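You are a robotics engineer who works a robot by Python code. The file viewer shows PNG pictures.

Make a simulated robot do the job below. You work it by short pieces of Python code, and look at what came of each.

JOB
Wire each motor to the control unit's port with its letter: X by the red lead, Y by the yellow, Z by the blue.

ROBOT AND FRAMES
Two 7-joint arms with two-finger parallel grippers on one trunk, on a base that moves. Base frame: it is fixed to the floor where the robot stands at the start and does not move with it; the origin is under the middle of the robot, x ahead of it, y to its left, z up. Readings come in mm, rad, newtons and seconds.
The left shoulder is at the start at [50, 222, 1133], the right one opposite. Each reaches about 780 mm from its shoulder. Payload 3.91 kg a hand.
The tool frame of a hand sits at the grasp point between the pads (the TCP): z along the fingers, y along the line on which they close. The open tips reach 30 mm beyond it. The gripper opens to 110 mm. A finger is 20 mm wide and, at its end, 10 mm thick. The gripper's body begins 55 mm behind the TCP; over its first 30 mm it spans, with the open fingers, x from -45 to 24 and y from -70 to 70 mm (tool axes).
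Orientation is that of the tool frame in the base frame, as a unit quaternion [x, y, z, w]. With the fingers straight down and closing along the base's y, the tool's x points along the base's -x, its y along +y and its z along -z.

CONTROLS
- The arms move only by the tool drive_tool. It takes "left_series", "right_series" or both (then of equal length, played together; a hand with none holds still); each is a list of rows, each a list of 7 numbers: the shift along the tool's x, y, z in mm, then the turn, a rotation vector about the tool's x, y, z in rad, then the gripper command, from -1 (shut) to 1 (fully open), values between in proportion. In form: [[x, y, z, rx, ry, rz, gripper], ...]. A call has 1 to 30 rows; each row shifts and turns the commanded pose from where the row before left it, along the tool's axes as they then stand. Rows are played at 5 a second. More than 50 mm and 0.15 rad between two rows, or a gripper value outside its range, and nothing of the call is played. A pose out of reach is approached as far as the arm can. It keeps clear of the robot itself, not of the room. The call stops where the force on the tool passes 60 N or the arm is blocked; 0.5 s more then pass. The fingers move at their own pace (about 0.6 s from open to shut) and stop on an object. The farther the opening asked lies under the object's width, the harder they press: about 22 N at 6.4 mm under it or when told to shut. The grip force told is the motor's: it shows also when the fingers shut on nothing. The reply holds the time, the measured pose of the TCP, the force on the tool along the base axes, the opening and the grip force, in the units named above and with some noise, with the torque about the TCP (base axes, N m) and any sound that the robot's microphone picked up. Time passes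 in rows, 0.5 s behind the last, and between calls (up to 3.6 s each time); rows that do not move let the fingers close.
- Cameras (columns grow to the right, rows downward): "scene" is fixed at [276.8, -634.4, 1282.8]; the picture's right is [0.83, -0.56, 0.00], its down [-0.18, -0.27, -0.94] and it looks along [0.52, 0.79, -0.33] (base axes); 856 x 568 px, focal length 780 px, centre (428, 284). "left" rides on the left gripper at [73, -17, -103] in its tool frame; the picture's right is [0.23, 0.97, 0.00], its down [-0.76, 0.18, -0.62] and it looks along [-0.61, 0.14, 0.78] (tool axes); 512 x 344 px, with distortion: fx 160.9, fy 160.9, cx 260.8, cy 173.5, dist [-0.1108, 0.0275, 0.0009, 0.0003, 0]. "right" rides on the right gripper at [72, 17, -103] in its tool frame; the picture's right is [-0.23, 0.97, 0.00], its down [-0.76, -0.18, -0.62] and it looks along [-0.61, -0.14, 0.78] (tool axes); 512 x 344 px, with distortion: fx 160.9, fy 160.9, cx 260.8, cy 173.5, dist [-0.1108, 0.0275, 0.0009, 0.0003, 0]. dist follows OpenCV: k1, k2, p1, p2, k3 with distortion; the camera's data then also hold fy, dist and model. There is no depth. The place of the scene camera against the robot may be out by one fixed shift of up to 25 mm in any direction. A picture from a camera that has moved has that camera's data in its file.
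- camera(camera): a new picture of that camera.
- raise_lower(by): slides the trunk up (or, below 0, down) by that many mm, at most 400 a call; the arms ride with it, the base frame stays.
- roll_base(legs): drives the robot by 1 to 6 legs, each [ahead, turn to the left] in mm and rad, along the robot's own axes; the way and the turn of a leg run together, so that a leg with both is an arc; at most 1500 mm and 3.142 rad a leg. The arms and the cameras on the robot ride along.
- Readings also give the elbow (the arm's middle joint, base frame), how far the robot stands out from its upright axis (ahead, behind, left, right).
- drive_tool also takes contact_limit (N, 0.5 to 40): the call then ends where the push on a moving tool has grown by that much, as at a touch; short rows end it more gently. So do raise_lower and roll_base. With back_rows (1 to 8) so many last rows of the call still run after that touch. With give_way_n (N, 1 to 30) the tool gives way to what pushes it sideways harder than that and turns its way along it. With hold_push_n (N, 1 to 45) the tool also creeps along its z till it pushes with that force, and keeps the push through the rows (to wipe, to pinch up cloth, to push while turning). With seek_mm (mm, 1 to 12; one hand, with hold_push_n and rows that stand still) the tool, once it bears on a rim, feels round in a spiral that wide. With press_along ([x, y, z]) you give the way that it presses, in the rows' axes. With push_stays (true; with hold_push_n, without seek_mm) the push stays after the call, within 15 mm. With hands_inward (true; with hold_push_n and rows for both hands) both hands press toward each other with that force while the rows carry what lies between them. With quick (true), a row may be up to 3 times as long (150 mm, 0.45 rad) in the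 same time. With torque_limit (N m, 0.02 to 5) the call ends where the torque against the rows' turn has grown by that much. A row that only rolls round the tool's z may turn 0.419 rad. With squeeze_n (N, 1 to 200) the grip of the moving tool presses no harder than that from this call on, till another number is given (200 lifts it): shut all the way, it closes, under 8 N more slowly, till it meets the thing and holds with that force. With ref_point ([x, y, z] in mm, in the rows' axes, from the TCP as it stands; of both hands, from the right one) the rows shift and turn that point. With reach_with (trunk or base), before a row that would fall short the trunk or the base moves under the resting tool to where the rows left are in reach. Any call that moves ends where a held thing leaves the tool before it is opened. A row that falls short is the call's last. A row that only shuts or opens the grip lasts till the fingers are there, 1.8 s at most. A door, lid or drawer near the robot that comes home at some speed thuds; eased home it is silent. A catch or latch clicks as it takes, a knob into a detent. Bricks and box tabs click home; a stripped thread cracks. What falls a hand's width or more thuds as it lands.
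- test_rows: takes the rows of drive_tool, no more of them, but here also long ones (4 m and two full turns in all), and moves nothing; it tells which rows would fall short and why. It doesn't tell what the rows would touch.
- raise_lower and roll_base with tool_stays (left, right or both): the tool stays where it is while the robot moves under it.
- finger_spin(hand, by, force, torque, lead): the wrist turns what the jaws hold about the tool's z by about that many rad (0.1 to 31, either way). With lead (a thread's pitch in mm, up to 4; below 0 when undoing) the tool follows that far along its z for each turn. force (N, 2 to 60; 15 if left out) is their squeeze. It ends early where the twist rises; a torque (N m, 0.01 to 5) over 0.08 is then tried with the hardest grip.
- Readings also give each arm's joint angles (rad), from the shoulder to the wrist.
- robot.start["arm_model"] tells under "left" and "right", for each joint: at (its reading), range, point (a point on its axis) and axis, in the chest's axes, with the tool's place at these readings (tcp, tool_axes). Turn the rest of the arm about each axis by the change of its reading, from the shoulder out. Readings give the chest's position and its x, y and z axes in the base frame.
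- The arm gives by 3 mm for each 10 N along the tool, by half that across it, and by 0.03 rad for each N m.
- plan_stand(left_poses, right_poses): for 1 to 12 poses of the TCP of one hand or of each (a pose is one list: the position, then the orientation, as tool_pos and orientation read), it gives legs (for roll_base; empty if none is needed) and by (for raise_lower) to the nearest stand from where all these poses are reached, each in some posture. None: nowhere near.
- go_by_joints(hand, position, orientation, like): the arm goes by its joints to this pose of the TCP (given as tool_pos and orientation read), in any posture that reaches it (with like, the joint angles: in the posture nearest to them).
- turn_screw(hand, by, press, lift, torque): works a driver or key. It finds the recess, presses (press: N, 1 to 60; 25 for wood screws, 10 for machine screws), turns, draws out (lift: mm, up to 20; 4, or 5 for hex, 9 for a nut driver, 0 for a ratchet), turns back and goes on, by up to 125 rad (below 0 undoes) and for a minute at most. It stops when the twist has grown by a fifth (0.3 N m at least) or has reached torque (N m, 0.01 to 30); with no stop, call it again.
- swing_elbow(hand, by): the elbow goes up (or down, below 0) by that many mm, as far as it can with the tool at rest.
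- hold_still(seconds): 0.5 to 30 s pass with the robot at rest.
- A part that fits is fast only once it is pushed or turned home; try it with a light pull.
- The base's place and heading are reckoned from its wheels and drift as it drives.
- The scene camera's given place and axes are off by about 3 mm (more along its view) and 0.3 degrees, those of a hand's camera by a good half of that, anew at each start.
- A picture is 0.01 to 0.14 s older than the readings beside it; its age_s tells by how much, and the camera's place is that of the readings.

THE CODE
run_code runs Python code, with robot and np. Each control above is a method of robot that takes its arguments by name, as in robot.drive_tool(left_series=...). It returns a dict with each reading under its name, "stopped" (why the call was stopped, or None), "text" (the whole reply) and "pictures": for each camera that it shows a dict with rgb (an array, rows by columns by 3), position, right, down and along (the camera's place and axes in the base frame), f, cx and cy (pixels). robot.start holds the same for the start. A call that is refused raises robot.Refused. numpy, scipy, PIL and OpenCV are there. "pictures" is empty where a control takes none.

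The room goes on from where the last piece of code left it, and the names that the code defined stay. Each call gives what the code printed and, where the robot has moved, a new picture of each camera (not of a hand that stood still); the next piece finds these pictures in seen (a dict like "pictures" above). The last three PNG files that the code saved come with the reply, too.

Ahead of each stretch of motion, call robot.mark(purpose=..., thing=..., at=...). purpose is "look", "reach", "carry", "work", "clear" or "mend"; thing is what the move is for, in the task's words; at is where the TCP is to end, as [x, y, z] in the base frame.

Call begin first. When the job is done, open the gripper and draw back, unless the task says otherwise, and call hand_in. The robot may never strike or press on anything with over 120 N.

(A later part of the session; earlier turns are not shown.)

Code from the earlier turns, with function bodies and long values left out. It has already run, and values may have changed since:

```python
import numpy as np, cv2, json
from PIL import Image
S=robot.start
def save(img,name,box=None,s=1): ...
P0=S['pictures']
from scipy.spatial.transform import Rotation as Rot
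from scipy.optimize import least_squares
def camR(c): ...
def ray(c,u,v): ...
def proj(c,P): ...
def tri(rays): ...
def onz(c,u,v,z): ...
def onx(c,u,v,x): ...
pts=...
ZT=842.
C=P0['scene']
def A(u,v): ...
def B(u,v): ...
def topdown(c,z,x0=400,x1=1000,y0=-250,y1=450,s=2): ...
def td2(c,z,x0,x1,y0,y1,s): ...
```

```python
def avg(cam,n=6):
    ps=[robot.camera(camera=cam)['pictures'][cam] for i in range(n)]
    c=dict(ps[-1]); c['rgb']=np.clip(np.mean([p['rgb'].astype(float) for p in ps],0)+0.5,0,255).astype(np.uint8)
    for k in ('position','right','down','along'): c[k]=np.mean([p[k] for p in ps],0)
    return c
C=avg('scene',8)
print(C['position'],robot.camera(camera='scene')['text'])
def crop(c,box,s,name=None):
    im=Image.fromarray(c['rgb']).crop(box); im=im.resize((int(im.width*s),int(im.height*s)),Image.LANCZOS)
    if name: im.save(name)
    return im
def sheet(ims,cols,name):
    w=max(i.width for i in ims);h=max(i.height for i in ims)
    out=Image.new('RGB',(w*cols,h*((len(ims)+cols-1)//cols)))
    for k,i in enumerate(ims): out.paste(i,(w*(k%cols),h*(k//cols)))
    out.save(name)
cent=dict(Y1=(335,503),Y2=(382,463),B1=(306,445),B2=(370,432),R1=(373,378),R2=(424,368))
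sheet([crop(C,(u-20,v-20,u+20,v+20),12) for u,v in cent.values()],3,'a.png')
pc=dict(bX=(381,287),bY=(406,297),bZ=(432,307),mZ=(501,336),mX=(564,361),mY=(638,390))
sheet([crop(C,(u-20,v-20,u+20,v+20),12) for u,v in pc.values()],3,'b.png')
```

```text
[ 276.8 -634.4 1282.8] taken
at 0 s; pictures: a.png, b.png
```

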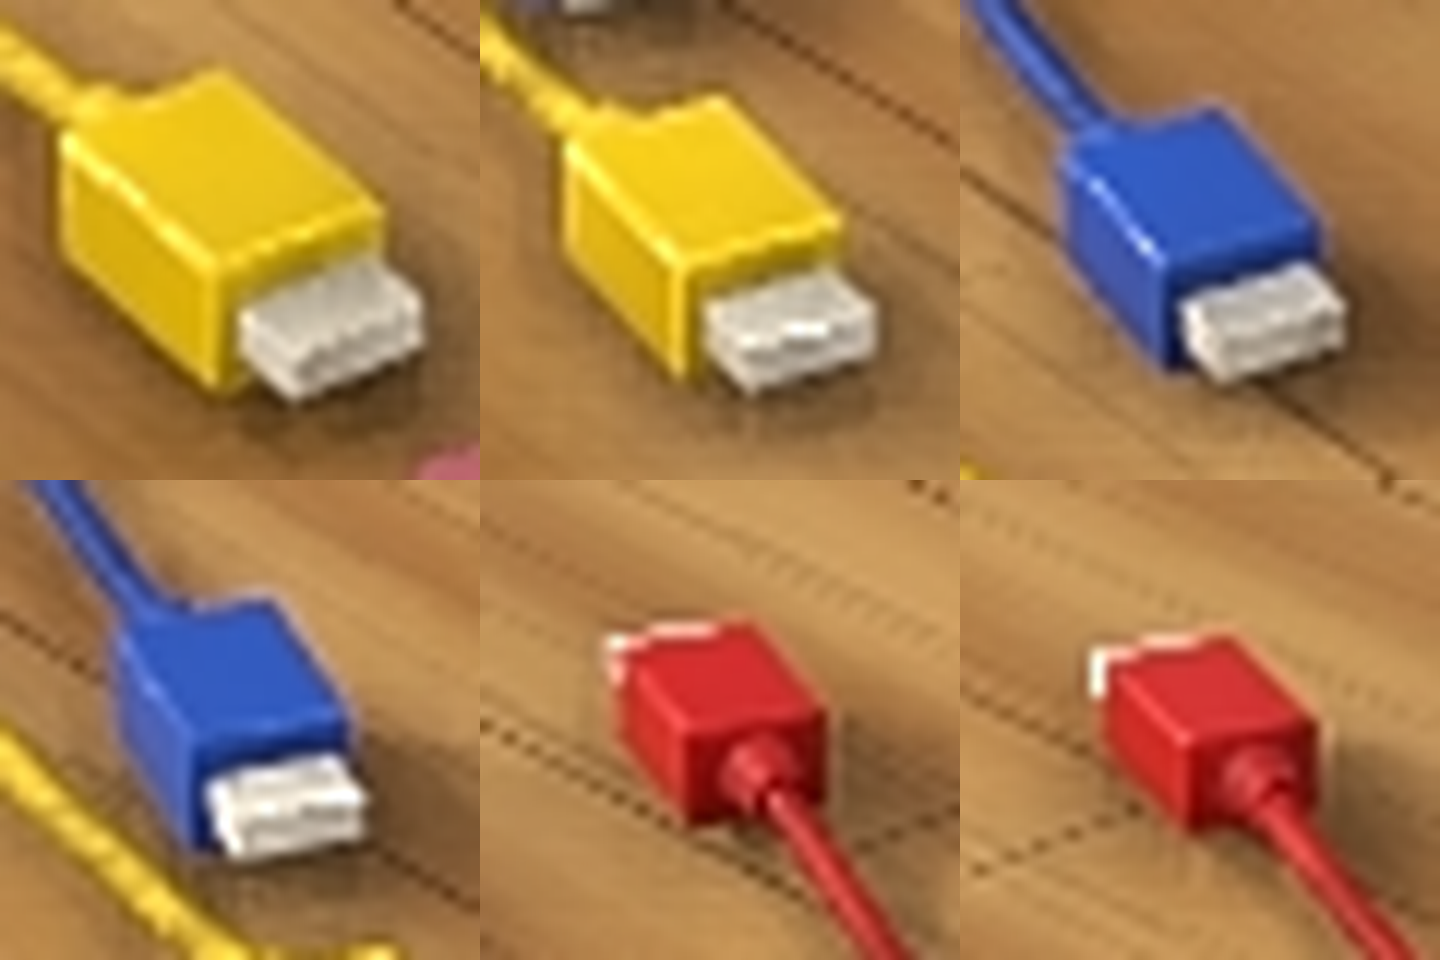

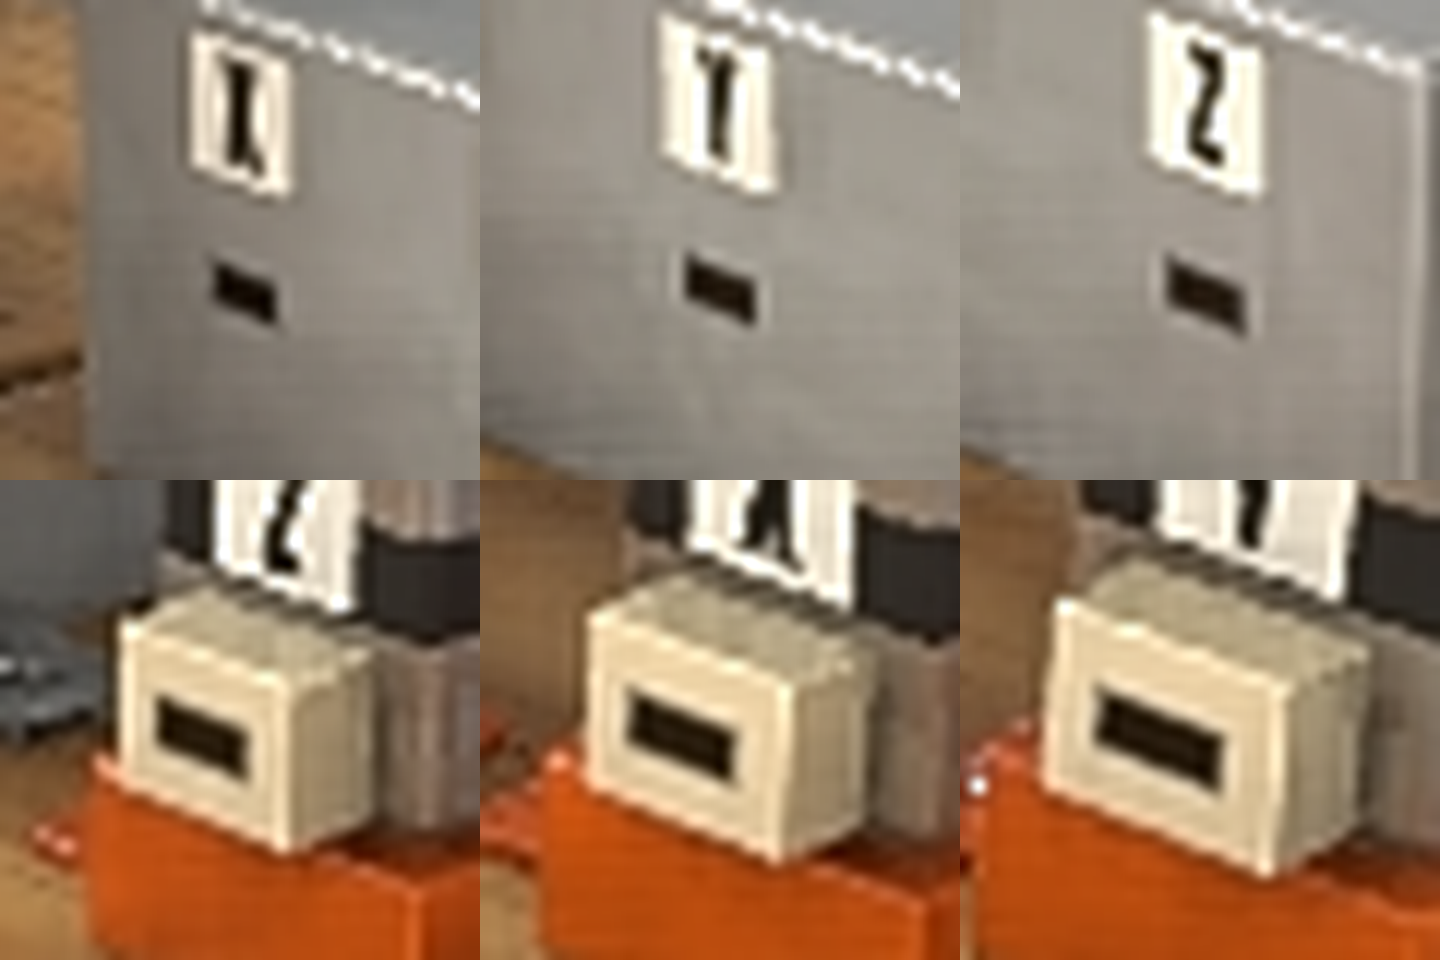

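```python
obs={
'Y1':[((-1,-1,1),(60,138)),((-1,1,1),(220,68)),((1,1,1),(386,210)),((1,-1,1),(214,268)),((1,-1,-1),(218,396)),((-1,-1,-1),(62,245)),((3,-1,-1),(296,404)),((3,1,1),(425,305)),((3,1,-1),(426,345)),((2,1,1),(375,256)),((2,-1,1),(238,308))],
'Y2':[((-1,-1,1),(562,147)),((-1,1,1),(722,93)),((1,1,1),(846,220)),((1,-1,1),(678,268)),((1,-1,-1),(680,386)),((-1,-1,-1),(565,245)),((3,-1,-1),(750,394)),((3,1,1),(878,310)),((3,1,-1),(878,347)),((2,1,1),(832,266)),((2,-1,1),(704,305))],
'B1':[((-1,-1,1),(1060,155)),((-1,1,1),(1218,105)),((1,1,1),(1324,222)),((1,-1,1),(1165,265)),((1,-1,-1),(1167,375)),((-1,-1,-1),(1063,252)),((3,-1,-1),(1222,384)),((3,1,1),(1346,305)),((3,1,-1),(1346,342)),((2,1,1),(1305,260)),((2,-1,1),(1182,298))],
'B2':[((-1,-1,1),(112,632)),((-1,1,1),(272,598)),((1,1,1),(352,712)),((1,-1,1),(190,748)),((1,-1,-1),(192,858)),((-1,-1,-1),(114,735)),((3,-1,-1),(235,863)),((3,1,1),(368,795)),((3,1,-1),(366,835)),((2,1,1),(336,753)),((2,-1,1),(205,780))],
'R1':[((1,1,1),(618,652)),((1,-1,1),(752,620)),((-1,-1,1),(827,708)),((-1,1,1),(686,738)),((-1,1,-1),(688,828)),((-1,-1,-1),(826,797)),((1,1,-1),(618,735))],
'R2':[((1,1,1),(1106,668)),((1,-1,1),(1235,633)),((-1,-1,1),(1318,715)),((-1,1,1),(1186,745)),((-1,1,-1),(1187,835)),((-1,-1,-1),(1317,800)),((1,1,-1),(1105,748))]}
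names=list(cent)
def ppt(k,d):
    L,W,H,n,w,h=d
    if abs(k[0])==1: return np.array([k[0]*L/2,k[1]*W/2,k[2]*H/2])
    return np.array([L/2+(n if k[0]==3 else 0),k[1]*w/2,k[2]*h/2])
def res(x):
    d=x[:6];r=[]
    for i,nm in enumerate(names):
        px,py,ya=x[6+3*i:9+3*i];R=Rot.from_euler('z',ya)
        for k,(u,v) in obs[nm]:
            uv=np.array([u%480/12+cent[nm][0]-20,v%480/12+cent[nm][1]-20])
            r+=list(proj(C,R.apply(ppt(k,d))+[px,py,ZT+d[2]/2])[0]-uv)
    return r
x0=[24,20,14,9,15,5, 548,-60,-1.5, 622,-25,-1.6, 573,45,-1.6, 643,32,-1.8, 712,145,1.3, 783,130,1.3]
f=least_squares(res,x0);print(f.x[:6],np.std(f.fun))
plug0={}
for i,nm in enumerate(names):
    plug0[nm]=f.x[6+3*i:9+3*i].copy();print(nm,f.x[6+3*i:8+3*i],np.degrees(f.x[8+3*i]))
# ports
pp=dict(bX=(244,293),bY=(720,289),bZ=(1206,296),mZ=(201,739),mX=(681,738),mY=(1159,737))
ppx={k:(u%480/12+pc[k][0]-20,v%480/12+pc[k][1]-20) for k,(u,v) in pp.items()}
print(ppx)
def onplane(c,uv,p0,n):
    o,d=ray(c,*uv);return o+d*np.dot(np.array(p0)-o,n)/np.dot(d,n)
for phi in (8.0,8.8):
    U=np.array([np.cos(np.radians(phi)),np.sin(np.radians(phi)),0])
    for k in ppx:
        p0=[871.9,199.3,0] if k[0]=='b' else np.array([911.07,-20.87,0])-9*U
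        print(phi,k,onplane(C,ppx[k],p0,U))
for k in ppx: print(k,onz(C,*ppx[k],ZT+(42 if k[0]=='b' else 37)))
```

```text
[23.33 15.37 10.55  8.61 12.07  3.71] 0.2595285564800676
Y1 [550.91 -64.04] -85.91352195151038
Y2 [622.33 -29.89] -93.88797546287641
B1 [573.32  44.8 ] -92.38986034860088
B2 [643.01  29.84] -101.4904983768894
R1 [713.56 144.  ] 79.18959710559201
R2 [782.68 130.1 ] 79.70394158414905
{'bX': (381.3333333333333, 291.4166666666667), 'bY': (406.0, 301.0833333333333), 'bZ': (432.5, 311.6666666666667), 'mZ': (497.75, 337.5833333333333), 'mX': (560.75, 362.5), 'mY': (634.5833333333334, 391.4166666666667)}
8.0 bX [850.12 354.26 873.64]
8.0 bY [858.38 295.53 874.12]
8.0 bZ [866.63 236.81 874.29]
8.0 mZ [883.9  107.78 875.36]
8.0 mX [898.7    2.47 875.97]
8.0 mY [ 913.52 -102.98  876.93]
8.8 bX [848.38 351.25 874.88]
8.8 bY [857.28 293.77 874.89]
8.8 bZ [866.19 236.16 874.59]
8.8 mZ [882.34 105.87 876.4 ]
8.8 mX [898.4    2.16 876.17]
8.8 mY [ 914.54 -102.13  876.28]
bX [835.6  329.22 884.  ]
bY [844.31 273.04 884.  ]
bZ [852.61 216.09 884.  ]
mZ [878.47 101.14 879.  ]
mX [894.07  -2.27 879.  ]
mY [ 910.28 -105.69  879.  ]
at 0 s; pictures: none, as the robot has not moved
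```

```python
CL=avg('left',4);CR=avg('right',4)
def toolT(r,h): return np.array(r[h+'_tool_pos'],float),Rot.from_quat(r[h+'_orientation'])
def rect(c,o,e1,e2,r1,r2,s,grid=10):
    a=np.arange(r1[0],r1[1],1/s);b=np.arange(r2[0],r2[1],1/s)
    Bm,Am=np.meshgrid(b,a,indexing='ij')
    Pw=np.array(o)+Am.reshape(-1,1)*np.array(e1)+Bm.reshape(-1,1)*np.array(e2)
    uv=proj(c,Pw).reshape(Am.shape+(2,)).astype(np.float32)
    im=np.ascontiguousarray(cv2.remap(c['rgb'],uv[...,0]-0.5,uv[...,1]-0.5,cv2.INTER_CUBIC))
    if grid:
        for x in np.arange(np.ceil(r1[0]/grid)*grid,r1[1],grid):
            for y in np.arange(np.ceil(r2[0]/grid)*grid,r2[1],grid):
                cv2.drawMarker(im,(int(round((x-r1[0])*s)),int(round((y-r2[0])*s))),(0,255,0) if (x or y) else (255,0,255),cv2.MARKER_CROSS,5,1)
            cv2.putText(im,'%g'%x,(int((x-r1[0])*s)-8,12),0,0.4,(255,255,255),1)
        for y in np.arange(np.ceil(r2[0]/grid)*grid,r2[1],grid): cv2.putText(im,'%g'%y,(2,int((y-r2[0])*s)+4),0,0.4,(255,255,255),1)
    return Image.fromarray(im)
ims=[]
for h,c in (('left',CL),('right',CR)):
    p,R=toolT(S,h);M=R.as_matrix()
    print(h,R.inv().apply(c['position']-p))
    for sy in (-55,55):
        ims.append(rect(c,p+sy*M[:,1],M[:,0],M[:,2],(-30,30),(-60,45),6))
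sheet(ims,4,'a.png')
sheet([crop(CL,(120,110,220,210),7),crop(CR,(300,110,400,210),7)],2,'b.png')
```

```text
left [  70.54  -17.37 -104.02]
right [  72.2   18.  -103.7]
at 0 s; pictures: a.png, b.png
```

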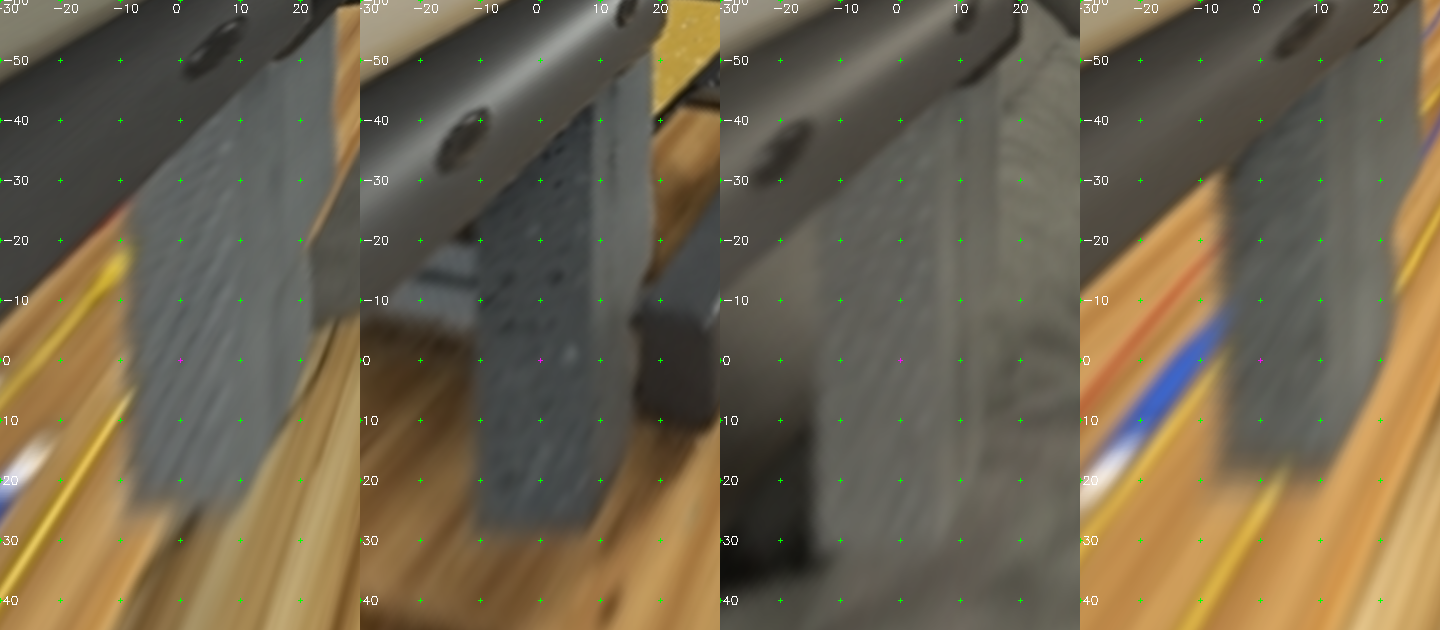

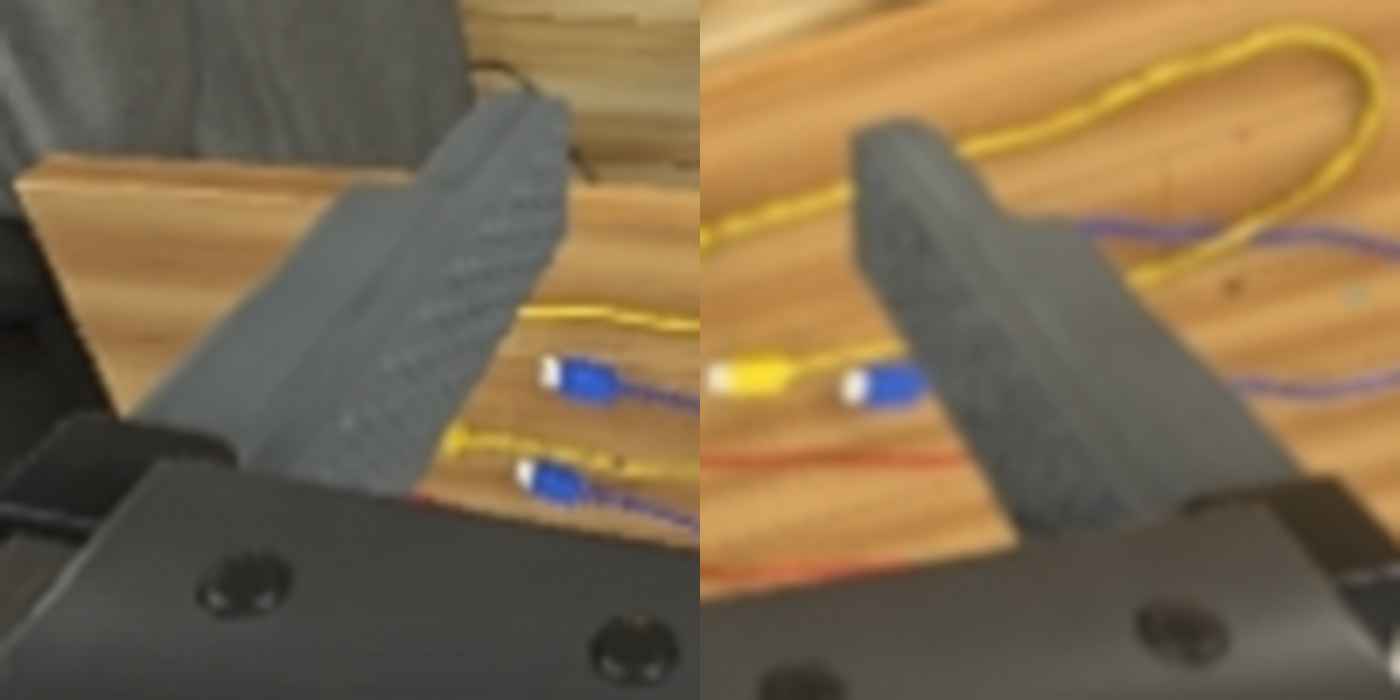

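```python
AM=S['arm_model']
def rodr(a,t):
    K=np.array([[0,-a[2],a[1]],[a[2],0,-a[0]],[-a[1],a[0],0]]);return np.eye(3)+np.sin(t)*K+(1-np.cos(t))*K@K
MOD={}
for h in AM:
    m=AM[h];ax=np.array(m['axis']);ax/=np.linalg.norm(ax,axis=1)[:,None]
    T=np.array(m['tool_axes']).T;u,s,vt=np.linalg.svd(T)
    MOD[h]=dict(at=np.array(m['at']),rng=np.array(m['range']),pt=np.array(m['point']),ax=ax,tcp=np.array(m['tcp']),R=u@vt)
def fk(h,q,full=False):
    m=MOD[h];R=np.eye(3);t=np.zeros(3);ps=[];axs=[]
    for i in range(7):
        ps.append(R@m['pt'][i]+t);axs.append(R@m['ax'][i])
        Ri=rodr(m['ax'][i],q[i]-m['at'][i]);t=t+R@(m['pt'][i]-Ri@m['pt'][i]);R=R@Ri
    p=R@m['tcp']+t;Rt=R@m['R']
    return (p,Rt,np.array(ps),np.array(axs)) if full else (p,Rt)
def ori(yaw,tilt=0,roll=0):
    # yaw: heading (deg) of the plug direction (tool -x); tilt: fingers lean forward
    return Rot.from_euler('z',yaw,degrees=True)*Rot.from_euler('x',roll,degrees=True)*Rot.from_euler('y',-tilt,degrees=True)*Rot.from_quat([0,1,0,0])
print(ori(0,15).as_matrix())
def ik(h,p,R,q0,it=80):
    m=MOD[h];q=np.array(q0,float)
    for k in range(it):
        pc_,Rc,ps,axs=fk(h,q,True)
        e=np.r_[(p-pc_)/200,Rot.from_matrix(R@Rc.T).as_rotvec()]
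        if np.linalg.norm(e)<1e-3: return q,True
        J=np.r_[np.cross(axs,pc_-ps).T/200,axs.T]
        for _ in range(2):
            dq=J.T@np.linalg.solve(J@J.T+2e-3*np.eye(6),e)
            blk=((q<=m['rng'][:,0]+1e-6)&(dq<0))|((q>=m['rng'][:,1]-1e-6)&(dq>0))
            if not blk.any():break
            J=J.copy();J[:,blk]=0
        dq*=min(1,0.4/np.abs(dq).max());q=np.clip(q+dq,m['rng'][:,0],m['rng'][:,1])
    return q,False
def tochest(p,R,st):
    x,y,hd,z=st;Rb=Rot.from_euler('z',hd,degrees=True).as_matrix()
    return Rb.T@(np.array(p)-[x,y,z]),Rb.T@R.as_matrix()
def fromchest(p,st):
    x,y,hd,z=st;return Rot.from_euler('z',hd,degrees=True).apply(p)+[x,y,z]
rng=np.random.default_rng(0)
def sols(h,p,R,st,n=40):
    pc_,Rc=tochest(p,R,st);out=[]
    for i in range(n):
        r=MOD[h]['rng'];q,ok=ik(h,pc_,Rc,rng.uniform(r[:,0],r[:,1]))
        if ok: out.append(q)
    return out
for h in MOD:
    print(h,'zero',fk(h,np.zeros(7),True))
PHI=8.6
st=(290,70,8.6,1133)
TI=12
def show(h,p,R,st):
    ss=sols(h,p,R,st)
    ss.sort(key=lambda q:(q[5]>0,q[2]))
    for q in ss[::max(1,len(ss)//7)]:
        print('  ',q,'elbow',fromchest(fk(h,q,True)[2][3],st).round())
    if not ss: print('   none')
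print('left bY');show('left',[840,291,900],ori(PHI,TI),st)
print('left Y2');show('left',[622,-25,874],ori(-94,TI),st)
print('left R1');show('left',[713,140,874],ori(79,TI),st)
```

```text
[[-0.97  0.    0.26]
 [ 0.    1.    0.  ]
 [-0.26  0.   -0.97]]
left zero (array([  49.88,  222.06, -775.54]), array([[-1.,  0., -0.],
       [ 0.,  1., -0.],
       [ 0., -0., -1.]]), array([[  50.  ,  157.8 ,    0.  ],
       [  50.  ,  222.2 ,    0.  ],
       [  50.  ,  222.19,  -89.34],
       [  70.03,  222.19, -297.63],
       [  50.04,  222.15, -389.68],
       [  49.99,  222.19, -585.54],
       [  49.98,  222.12, -640.54]]), array([[ 0., -1.,  0.],
       [ 1.,  0., -0.],
       [ 0.,  0.,  1.],
       [-0., -1.,  0.],
       [ 0.,  0.,  1.],
       [-0., -1.,  0.],
       [ 0.,  0.,  1.]]))
right zero (array([  50.25, -222.23, -775.64]), array([[-1.,  0.,  0.],
       [ 0.,  1.,  0.],
       [-0.,  0., -1.]]), array([[  50.  , -157.8 ,    0.  ],
       [  50.  , -222.2 ,    0.  ],
       [  50.  , -222.24,  -89.34],
       [  70.03, -222.27, -297.63],
       [  50.04, -222.25, -389.74],
       [  50.12, -222.21, -585.64],
       [  50.17, -222.28, -640.64]]), array([[ 0., -1.,  0.],
       [-1.,  0., -0.],
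       [ 0.,  0., -1.],
       [-0., -1., -0.],
       [ 0.,  0., -1.],
       [-0., -1., -0.],
       [ 0.,  0., -1.]]))
left bY
   [ 1.96  0.21 -2.5   1.26  2.15 -0.83  0.73] elbow [ 573.  387. 1231.]
   [ 1.91  0.27 -2.37  1.26  2.   -0.91  0.79] elbow [ 572.  404. 1216.]
   [ 1.7   0.4  -1.97  1.26  1.64 -1.14  0.86] elbow [ 568.  437. 1162.]
   [ 1.3   0.42 -1.26  1.26  1.12 -1.52  0.78] elbow [ 559.  440. 1063.]
   [ 0.86 -0.08 -0.18  1.26  0.05 -1.91  0.21] elbow [545. 305. 954.]
   [ 1.95  0.23 -2.46  1.26 -1.04  0.86 -2.39] elbow [ 573.  393. 1226.]
   [ 1.3   0.42 -1.27  1.26 -2.01  1.52 -2.36] elbow [ 559.  440. 1064.]
   [ 1.    0.22 -0.67  1.26 -2.53  1.8  -2.59] elbow [550. 388. 987.]
left Y2
   [ 1.98 -0.28 -2.17  1.62  2.1  -0.69 -0.23] elbow [ 581.  240. 1234.]
   [ 1.97 -0.27 -2.16  1.62  2.07 -0.7  -0.21] elbow [ 583.  243. 1231.]
   [ 1.94 -0.26 -2.14  1.62  2.04 -0.72 -0.2 ] elbow [ 585.  247. 1226.]
   [ 1.84 -0.2  -2.05  1.62  1.88 -0.83 -0.13] elbow [ 595.  264. 1201.]
   [ 0.89 -0.15 -1.19  1.62  0.91 -1.79 -0.3 ] elbow [543. 270. 954.]
   [ 0.72 -0.23 -1.03  1.62  0.7  -1.93 -0.44] elbow [512. 243. 924.]
   [ 1.92 -0.24 -2.12  1.62 -1.15  0.75  2.97] elbow [ 588.  252. 1220.]
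   [ 1.21 -0.07 -1.48  1.62 -1.9   1.49  3.  ] elbow [ 586.  299. 1029.]
   [ 1.2  -0.07 -1.47  1.62 -1.91  1.5   3.  ] elbow [ 586.  299. 1028.]
   [ 1.13 -0.08 -1.41  1.62 -1.97  1.56  2.98] elbow [ 578.  295. 1011.]
   [ 0.75 -0.21 -1.07  1.62 -2.4   1.9   2.74] elbow [519. 249. 930.]
left R1
   [ 1.81  0.03 -2.11  1.53  1.75 -1.25  2.63] elbow [ 596.  333. 1193.]
   [ 1.15  0.12 -1.3   1.53  1.02 -1.92  2.51] elbow [ 575.  355. 1017.]
   [ 1.12  0.11 -1.26  1.53  0.97 -1.95  2.49] elbow [ 572.  352. 1009.]
   [ 1.08  0.1  -1.21  1.53  0.91 -1.99  2.46] elbow [567. 347. 998.]
   [ 1.07  0.1  -1.21  1.53  0.91 -1.99  2.45] elbow [567. 347. 997.]
   [ 2.14 -0.29 -2.57  1.53 -0.77  0.84 -0.76] elbow [ 565.  241. 1270.]
   [ 1.74  0.07 -2.02  1.53 -1.47  1.33 -0.5 ] elbow [ 598.  343. 1175.]
   [ 1.66  0.1  -1.92  1.53 -1.57  1.42 -0.5 ] elbow [ 599.  353. 1153.]
   [ 1.4   0.15 -1.6   1.53 -1.85  1.69 -0.53] elbow [ 592.  366. 1081.]
   [ 1.28  0.15 -1.46  1.53 -1.97  1.8  -0.57] elbow [ 585.  364. 1051.]
at 0 s; pictures: none, as the robot has not moved
```

```python
crop(CR,(0,0,300,320),4,'a.png');crop(CL,(0,0,300,320),4,'b.png')
print('switch',tri([ray(CL,150,64),ray(CR,213,83)]))
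print('table corner',tri([ray(CL,122.6,135.8),ray(CR,238.5,146.5)]))
print('printer psu',onz(C,340.5,283,ZT), onz(C,190,321,ZT))
for n,uv in dict(psu_top_front=(279,146),psu_top_back=(335,140),post_top=(240,0),post_bot=(258,280),carriage=(238,95)).items():
    print(n,onplane(C,uv,[857.75,506.94,0],[-0.148,0.989,0]))
```

```text
switch (array([ 373.29, -359.82,  400.28]), [0.8, 0.8])
table corner (array([ 515.99, -222.54,  841.94]), [0.1, 0.1])
printer psu [857.75 506.94 842.  ] [586.43 477.13 842.  ]
psu_top_front [ 753.77  491.38 1089.12]
psu_top_back [ 857.91  506.96 1087.4 ]
post_top [ 705.9   484.22 1299.31]
post_bot [700.93 483.47 883.97]
carriage [ 691.33  482.04 1169.72]
at 0 s; pictures: a.png, b.png
```

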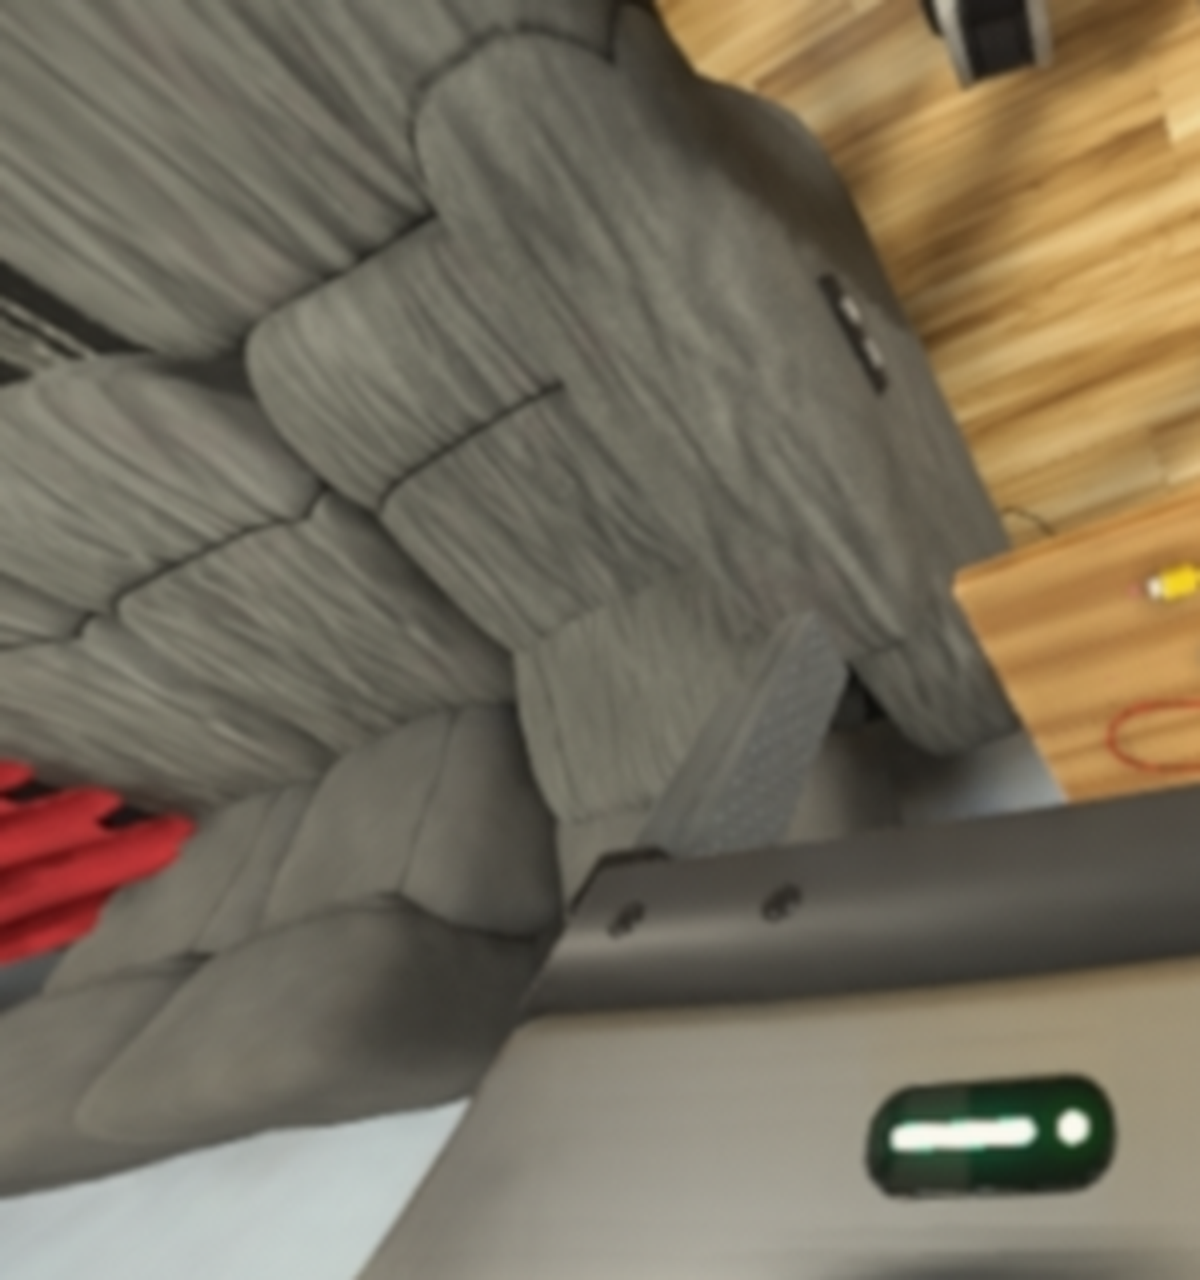

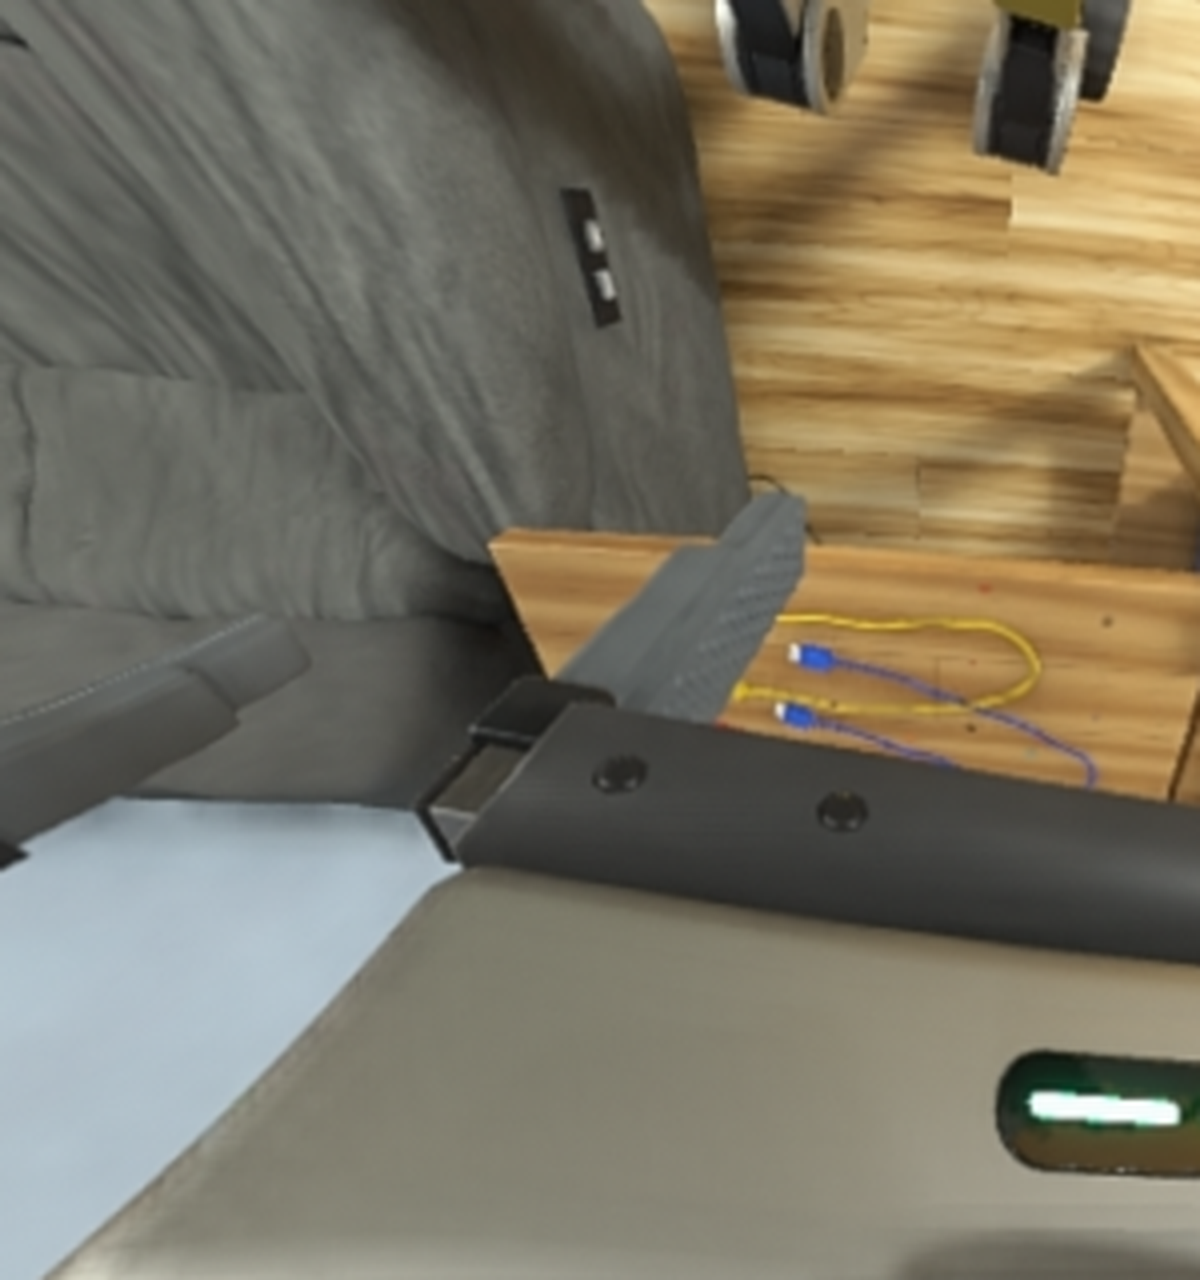

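```python
print('knee R',tri([ray(CL,197,24),ray(CR,252,17)]))
PHI=8.6
U=np.array([np.cos(np.radians(PHI)),np.sin(np.radians(PHI)),0]);V=np.array([-U[1],U[0],0]);Z=np.array([0,0,1.])
port0=dict(bX=[848.8,352,875],bY=[857.5,294.2,875],bZ=[866.3,236.3,875],mZ=[882.7,106.3,876],mX=[898.5,2.2,876],mY=[914.3,-102.3,876])
def tcp_for(center,yaw,tilt,back=3.0,ztip=1.5,H=11.):
    # TCP so that the lowest fingertip corner is ztip over the plug's underside, finger middle `back` behind body centre
    R=ori(yaw,tilt);M=R.as_matrix();a=np.array([np.cos(np.radians(yaw)),np.sin(np.radians(yaw)),0])
    tip=np.array(center,float)-a*back+Z*(-H/2+ztip+10*np.sin(np.radians(tilt)))
    return tip-30*M[:,2],R
def poses(TI):
    P={}
    for k,(x,y,ya) in plug0.items(): P[k]=tcp_for([x,y,ZT+5.5],np.degrees(ya),TI)
    for k,p in port0.items(): P[k]=tcp_for(np.array(p)-12*U,PHI,TI)
    return P
def ik_pref(h,p,R,st,q0):
    pc_,Rc=tochest(p,R,st);m=MOD[h];lo,hi=m['rng'].T
    def r(q):
        p1,R1,ps,_=fk(h,q,True)
        mg=np.minimum(q-lo,hi-q)
        return np.r_[(p1-pc_),Rot.from_matrix(Rc@R1.T).as_rotvec()*200,0.3*np.maximum(0,0.5-mg),0.001*np.maximum(0,20-ps[3][2])]
    f=least_squares(r,np.clip(q0,lo+1e-3,hi-1e-3),bounds=(lo,hi),max_nfev=60);q=f.x
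    return q,np.linalg.norm(f.fun[:6]),np.minimum(q-lo,hi-q)
q00=np.array([1.7,0.3,-2,1.3,1.7,-1.1,0.8])
for TI,st in ((12,(280,-40,-10,1133)),(12,(290,-20,-20,1133)),(15,(300,-40,-8,1133))):
    print(TI,st)
    for k,(p,R) in poses(TI).items():
        q0=q00.copy();q0[6]+= {'R':1.5,'Y':-1,'B':-1}.get(k[0],0)
        q,e,mg=ik_pref('left',p,R,st,q0);print(' ',k,q,round(e,1),'margin %.2f j%d'%(mg.min(),mg.argmin()+1),fromchest(fk('left',q,True)[2][3],st).round())
print(robot.plan_stand(left_poses=[list(p)+list(R.as_quat()) for p,R in poses(12).values()]))
```

```text
knee R (array([ 183.8 , -114.51,  460.35]), [3.6, 3.6])
12 (280, -40, -10, 1133)
  Y1 [ 1.74  0.43 -2.02  2.33  1.28 -1.02  0.63] 0.0 margin 0.18 j4 [ 658.  227. 1170.]
  Y2 [ 1.77  0.62 -2.07  2.18  1.48 -0.96  0.07] 0.0 margin 0.34 j4 [ 641.  283. 1175.]
  B1 [ 1.72  0.95 -2.07  2.46  1.3  -1.06  0.09] 0.0 margin 0.05 j4 [ 591.  367. 1151.]
  B2 [ 1.73  0.86 -2.02  2.17  1.53 -1.04 -0.32] 0.0 margin 0.34 j4 [ 608.  346. 1157.]
  R1 [ 1.73  0.88 -2.02  1.99  1.43 -1.42  2.68] 0.0 margin 0.33 j7 [ 605.  349. 1157.]
  R2 [ 1.75  0.72 -2.06  1.67  1.54 -1.36  2.51] 0.0 margin 0.49 j7 [ 630.  309. 1165.]
  bX [ 1.84  1.26 -2.07  1.49  1.56 -1.16  0.56] 0.0 margin 0.50 j3 [ 520.  426. 1152.]
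  bY [ 1.83  1.16 -2.07  1.55  1.54 -1.16  0.72] 0.0 margin 0.50 j3 [ 546.  408. 1159.]
  bZ [ 1.82  1.02 -2.07  1.56  1.54 -1.15  0.87] 0.0 margin 0.50 j3 [ 575.  382. 1165.]
  mZ [ 1.79  0.67 -2.07  1.46  1.6  -1.14  1.11] 0.0 margin 0.50 j3 [ 634.  297. 1178.]
  mX [ 1.74  0.35 -2.03  1.21  1.67 -1.17  1.17] 0.0 margin 0.53 j3 [ 661.  206. 1172.]
  mY [ 1.62 -0.03 -1.94  0.7   1.7  -1.27  1.06] 0.0 margin 0.37 j2 [ 656.   92. 1140.]
12 (290, -20, -20, 1133)
  Y1 [ 1.76  0.49 -2.07  2.43  1.19 -1.04  0.87] 0.0 margin 0.08 j4 [ 707.  197. 1174.]
  Y2 [ 1.74  0.78 -2.05  2.32  1.35 -1.02  0.27] 0.0 margin 0.20 j4 [ 689.  282. 1162.]
  B1 [ 1.97  0.95 -2.39  2.51  1.31 -0.91  0.26] 18.9 margin 0.00 j4 [ 658.  332. 1190.]
  B2 [ 1.74  1.05 -2.07  2.33  1.42 -1.06 -0.15] 0.0 margin 0.18 j4 [ 650.  351. 1152.]
  R1 [ 1.7   1.12 -1.99  2.17  1.37 -1.49  2.8 ] 0.0 margin 0.20 j7 [ 640.  365. 1143.]
  R2 [ 1.73  0.98 -2.02  1.88  1.46 -1.43  2.64] 0.0 margin 0.36 j7 [ 664.  332. 1154.]
  bX [ 1.62  1.61 -1.77  1.71  1.43 -1.26  0.63] 0.0 margin 0.75 j6 [ 523.  449. 1130.]
  bY [ 1.9   1.48 -2.07  1.76  1.41 -1.25  0.81] 0.0 margin 0.50 j3 [ 555.  434. 1138.]
  bZ [ 1.87  1.33 -2.07  1.78  1.42 -1.23  0.97] 0.0 margin 0.50 j3 [ 592.  410. 1150.]
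  mZ [ 1.83  0.94 -2.07  1.69  1.48 -1.2   1.26] 0.0 margin 0.50 j3 [ 666.  325. 1172.]
  mX [ 1.79  0.6  -2.07  1.46  1.59 -1.18  1.35] 0.0 margin 0.50 j3 [ 702.  230. 1180.]
  mY [ 1.72  0.24 -2.05  1.06  1.72 -1.2   1.29] 0.0 margin 0.51 j3 [ 705.  123. 1168.]
15 (300, -40, -8, 1133)
  Y1 [ 1.71  0.41 -2.01  2.38  1.19 -1.01  0.7 ] 0.0 margin 0.13 j4 [ 671.  234. 1163.]
  Y2 [ 1.76  0.62 -2.07  2.23  1.43 -0.91  0.11] 0.0 margin 0.28 j4 [ 650.  294. 1172.]
  B1 [ 1.7   0.96 -2.08  2.51  1.25 -1.02  0.12] 0.0 margin 0.00 j4 [ 596.  379. 1147.]
  B2 [ 1.72  0.87 -2.02  2.22  1.52 -0.99 -0.32] 0.0 margin 0.29 j4 [ 614.  358. 1154.]
  R1 [ 1.73  0.81 -2.02  2.04  1.41 -1.46  2.75] 0.0 margin 0.25 j7 [ 623.  344. 1158.]
  R2 [ 1.74  0.67 -2.04  1.73  1.5  -1.41  2.58] 0.0 margin 0.42 j7 [ 645.  308. 1165.]
  bX [ 1.85  1.3  -2.07  1.61  1.48 -1.13  0.63] 0.0 margin 0.50 j3 [ 514.  439. 1150.]
  bY [ 1.84  1.18 -2.07  1.67  1.45 -1.13  0.81] 0.0 margin 0.50 j3 [ 543.  422. 1158.]
  bZ [ 1.82  1.04 -2.07  1.68  1.45 -1.13  0.96] 0.0 margin 0.50 j3 [ 576.  396. 1165.]
  mZ [ 1.8   0.67 -2.06  1.58  1.5  -1.13  1.22] 0.0 margin 0.50 j3 [ 642.  309. 1180.]
  mX [ 1.76  0.35 -2.03  1.34  1.58 -1.15  1.29] 0.0 margin 0.54 j3 [ 672.  218. 1177.]
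  mY [ 1.64 -0.01 -1.93  0.89  1.6  -1.24  1.21] 0.0 margin 0.40 j2 [ 672.  112. 1147.]
{'stopped': None, 'text': 'legs: [[225.0, 0.0], [0.0, -0.524]]\nby: 0.0', 'legs': [[225.0, 0.0], [0.0, -0.524]], 'by': 0.0, 'pictures': {}}
at 0 s; pictures: scene
```

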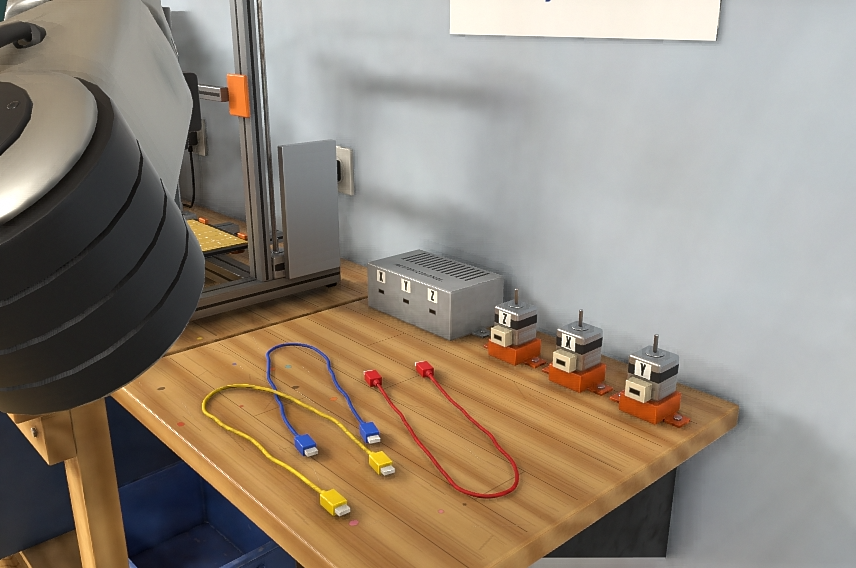

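```python
def spheres(h,q,st):
    p,R,ps,_=fk(h,q,True);out=[]
    for t in np.linspace(0,1,6): out.append((ps[1]*(1-t)+ps[3]*t,55))
    for t in np.linspace(0,1,6): out.append((ps[3]*(1-t)+ps[5]*t,48))
    sy=-17 if h=='left' else 17
    for l,r in (((0,0,-140),50),((-10,45,-75),40),((-10,-45,-75),40),((72,sy,-110),28),((0,60,15),16),((0,-60,15),16)):
        out.append((p+R@np.array(l),r))
    return [(fromchest(a,st),r) for a,r in out]
def boxd(p,lo,hi):
    q=np.array([p@U,p@V,p[2]]);return np.linalg.norm(np.maximum(0,np.maximum(np.array(lo)-q,q-np.array(hi))))
def uv_(p): p=np.array(p,float);return np.array([p[:2]@U[:2],p[:2]@V[:2]])
print(uv_([516,-222.5]),uv_([373,-360]),uv_([700,484]),uv_([320,335]),uv_([1041,-151]))
OB=dict(table=([470,-300,800],[1010,290,845]),bench=([360,280,0],[1010,1500,845]),sofa=([0,-2000,0],[1010,-385,700]),sofaback=([700,-2000,0],[1010,-450,1050]),post=([735,360,842],[930,800,1450]),panel=([430,360,842],[930,800,950]),scenecam=([140,-710,1240],[220,-630,1330]))
def clear(h,q,st):
    sp=spheres(h,q,st);return {k:round(min(boxd(p,*b)-r for p,r in sp)) for k,b in OB.items()}
def minclear(h,qs,sts):
    cs=[clear(h,q,s) for q,s in zip(qs,sts)];return {k:min(c[k] for c in cs) for k in OB}
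st0=(0.5,-2.6,0,1133.7)
def arc(L,a,n=10): return [(0.5+L/a*np.sin(a*t),-2.6+L/a*(1-np.cos(a*t)),np.degrees(a*t),1133.7) for t in np.linspace(1e-6,1,n)]
arcs=arc(283,-0.21);st1=arcs[-1];print(st1)
qR0=np.array(S['right_joint angles']);qL0=np.array(S['left_joint angles'])
for qR in ([-0.55,0.3,-0.1,2.25,-1.22,0.2,-1.83],[-0.5,0.3,0.0,2.2,-1.22,0.0,-1.83],[-0.5,0.25,0.1,2.2,-1.22,0.0,-1.83]):
    qR=np.array(qR);p,R=fk('right',qR)
    print(qR,p,R[:,2],fromchest(p,st1))
    qs=[qR0+(qR-qR0)*t for t in np.linspace(0,1,20)]
    print(' path',minclear('right',qs,[st0]*20));print(' roll',minclear('right',[qR]*10,arcs))
    print(' tcp path',np.array([fk('right',q)[0] for q in qs[::3]]).round().tolist())
im=C['rgb'].copy()
for p,r in spheres('right',qR,st1):
    d=(p-C['position'])@C['along']
    if d>50: u,v=proj(C,p)[0];cv2.circle(im,(int(u),int(v)),int(r*780/d),(255,0,255),1)
Image.fromarray(im).save('a.png')
# left: above R1
TI=14
pR1,RR1=poses(TI)['R1']
q,e,mg=ik_pref('left',pR1+[0,-15,130],RR1,st1,[1.73,0.88,-2.02,1.99,1.43,-1.42,2.68]);print(q,e,mg,fk('left',q)[0])
qL1=q
qs=[qL0+(qL1-qL0)*t for t in np.linspace(0,1,20)]
print(' path',minclear('left',qs,[st0]*20));print(' roll',minclear('left',[qL1]*10,arcs))
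print(' tcp path',np.array([fk('left',q)[0] for q in qs[::2]]).round().tolist())
```

```text
[ 476.93 -297.16] [ 314.97 -411.73] [764.5  373.88] [366.5  283.38] [1006.72 -304.97]
(np.float64(281.42453169736274), np.float64(-32.20595777650495), np.float64(-12.032113697747288), 1133.7)
[-0.55  0.3  -0.1   2.25 -1.22  0.2  -1.83] [ 366.6  -152.57 -225.68] [0.89 0.44 0.12] [ 608.16 -257.84  908.02]
 path {'table': 106, 'bench': 313, 'sofa': 107, 'sofaback': 363, 'post': 497, 'panel': 366, 'scenecam': 165}
 roll {'table': 0, 'bench': 415, 'sofa': 133, 'sofaback': 110, 'post': 616, 'panel': 499, 'scenecam': 293}
 tcp path [[383.0, -127.0, 14.0], [364.0, -50.0, -54.0], [337.0, 8.0, -83.0], [330.0, 35.0, -85.0], [350.0, 22.0, -93.0], [377.0, -32.0, -130.0], [377.0, -118.0, -199.0]]
[-0.5   0.3   0.    2.2  -1.22  0.   -1.83] [ 402.17 -231.85 -227.68] [0.98 0.17 0.11] [ 626.43 -342.8   906.02]
 path {'table': 90, 'bench': 330, 'sofa': 107, 'sofaback': 306, 'post': 486, 'panel': 376, 'scenecam': 165}
 roll {'table': 18, 'bench': 497, 'sofa': 125, 'sofaback': 112, 'post': 675, 'panel': 579, 'scenecam': 293}
 tcp path [[383.0, -127.0, 14.0], [369.0, -44.0, -45.0], [352.0, 14.0, -61.0], [361.0, 32.0, -56.0], [397.0, 0.0, -66.0], [430.0, -78.0, -116.0], [420.0, -190.0, -199.0]]
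[-0.5   0.25  0.1   2.2  -1.22  0.   -1.83] [ 405.08 -270.74 -218.  ] [0.99 0.07 0.13] [ 621.16 -381.44  915.7 ]
 path {'table': 92, 'bench': 342, 'sofa': 108, 'sofaback': 289, 'post': 488, 'panel': 382, 'scenecam': 165}
 roll {'table': 44, 'bench': 528, 'sofa': 126, 'sofaback': 99, 'post': 710, 'panel': 617, 'scenecam': 293}
 tcp path [[383.0, -127.0, 14.0], [368.0, -42.0, -40.0], [352.0, 16.0, -49.0], [366.0, 29.0, -38.0], [407.0, -12.0, -47.0], [443.0, -103.0, -101.0], [427.0, -226.0, -189.0]]
[ 2.1   0.84 -2.01  2.02  1.76 -1.62  2.67] 0.006392953940451397 [0.87 1.24 0.55 0.5  1.1  0.39 0.33] [ 389.25  237.5  -128.67]
 path {'table': 129, 'bench': 158, 'sofa': 546, 'sofaback': 440, 'post': 297, 'panel': 176, 'scenecam': 529}
 roll {'table': 129, 'bench': 158, 'sofa': 462, 'sofaback': 339, 'post': 88, 'panel': 176, 'scenecam': 709}
 tcp path [[294.0, 174.0, 43.0], [258.0, 103.0, 46.0], [238.0, 42.0, 84.0], [257.0, -1.0, 136.0], [318.0, -21.0, 174.0], [404.0, -14.0, 170.0], [481.0, 20.0, 118.0], [518.0, 76.0, 31.0], [500.0, 143.0, -58.0], [432.0, 209.0, -118.0]]
at 0 s; pictures: a.png
```

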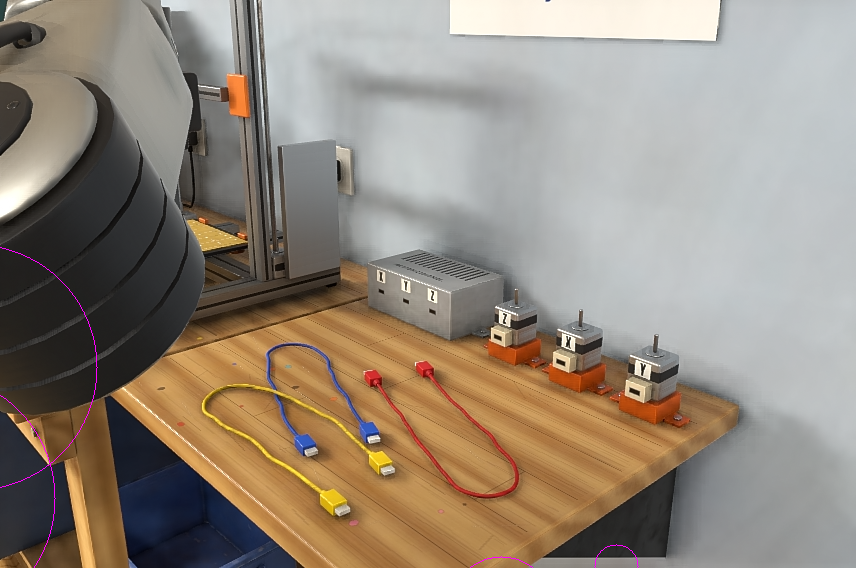

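```python
qR=np.array([-0.5,0.25,0.2,2.2,-1.22,0.0,-1.83])
print(minclear('right',[qR]*10,arcs))
p,R=fk('right',qR);pw=fromchest(p,(-0.1,0.2,0,1133.7));print(pw)
robot.mark(purpose='clear',thing='idle right arm, out of the work area',at=pw.tolist())
try:
    r=robot.go_by_joints(hand='right',position=pw.tolist(),orientation=Rot.from_matrix(R).as_quat().tolist(),like=qR.tolist());print(r['text'])
except robot.Refused as e: print('refused',e)
```

```text
{'table': 77, 'bench': 564, 'sofa': 126, 'sofaback': 105, 'post': 747, 'panel': 652, 'scenecam': 293}
[ 404.39 -310.59  927.67]
clock: 4.8
left_tool_pos: [293.5, 174.9, 1174.5]
left_orientation: [-0.001, 1.0, -0.001, -0.001]
left_wrist_force: [0.2, 0.6, 0.0]
left_torque: [-0.03, 0.0, -0.01]
left_gripper_width: 110.1
left_grip_force: 0.1
left_joint angles: [2.016, 0.817, -1.197, 2.044, -0.927, 2.002, -1.707]
left_elbow: [243.4, 424.6, 1234.5]
right_tool_pos: [404.5, -311.7, 926.4]
right_orientation: [0.645, 0.071, 0.755, 0.091]
right_wrist_force: [0.3, 0.1, 0.4]
right_torque: [-0.01, 0.0, 0.0]
right_gripper_width: 110.0
right_grip_force: 0.0
right_joint angles: [-0.414, 1.1, -0.361, 2.201, -1.349, -0.883, -1.257]
right_elbow: [7.9, -483.2, 997.1]
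trunk travel left (down, up): [-375.0, 107.0]
robot x, y, heading: [0.5, -2.6, 0.001]
stands out: [438.0, 293.0, 493.0, 558.0]
chest position: [-0.1, 0.2, 1133.9]
chest axes: [[1.0, 0.0, 0.0], [0.0, 1.0, 0.0], [0.0, 0.0, 1.0]]
at 5 s; pictures: scene, right
```

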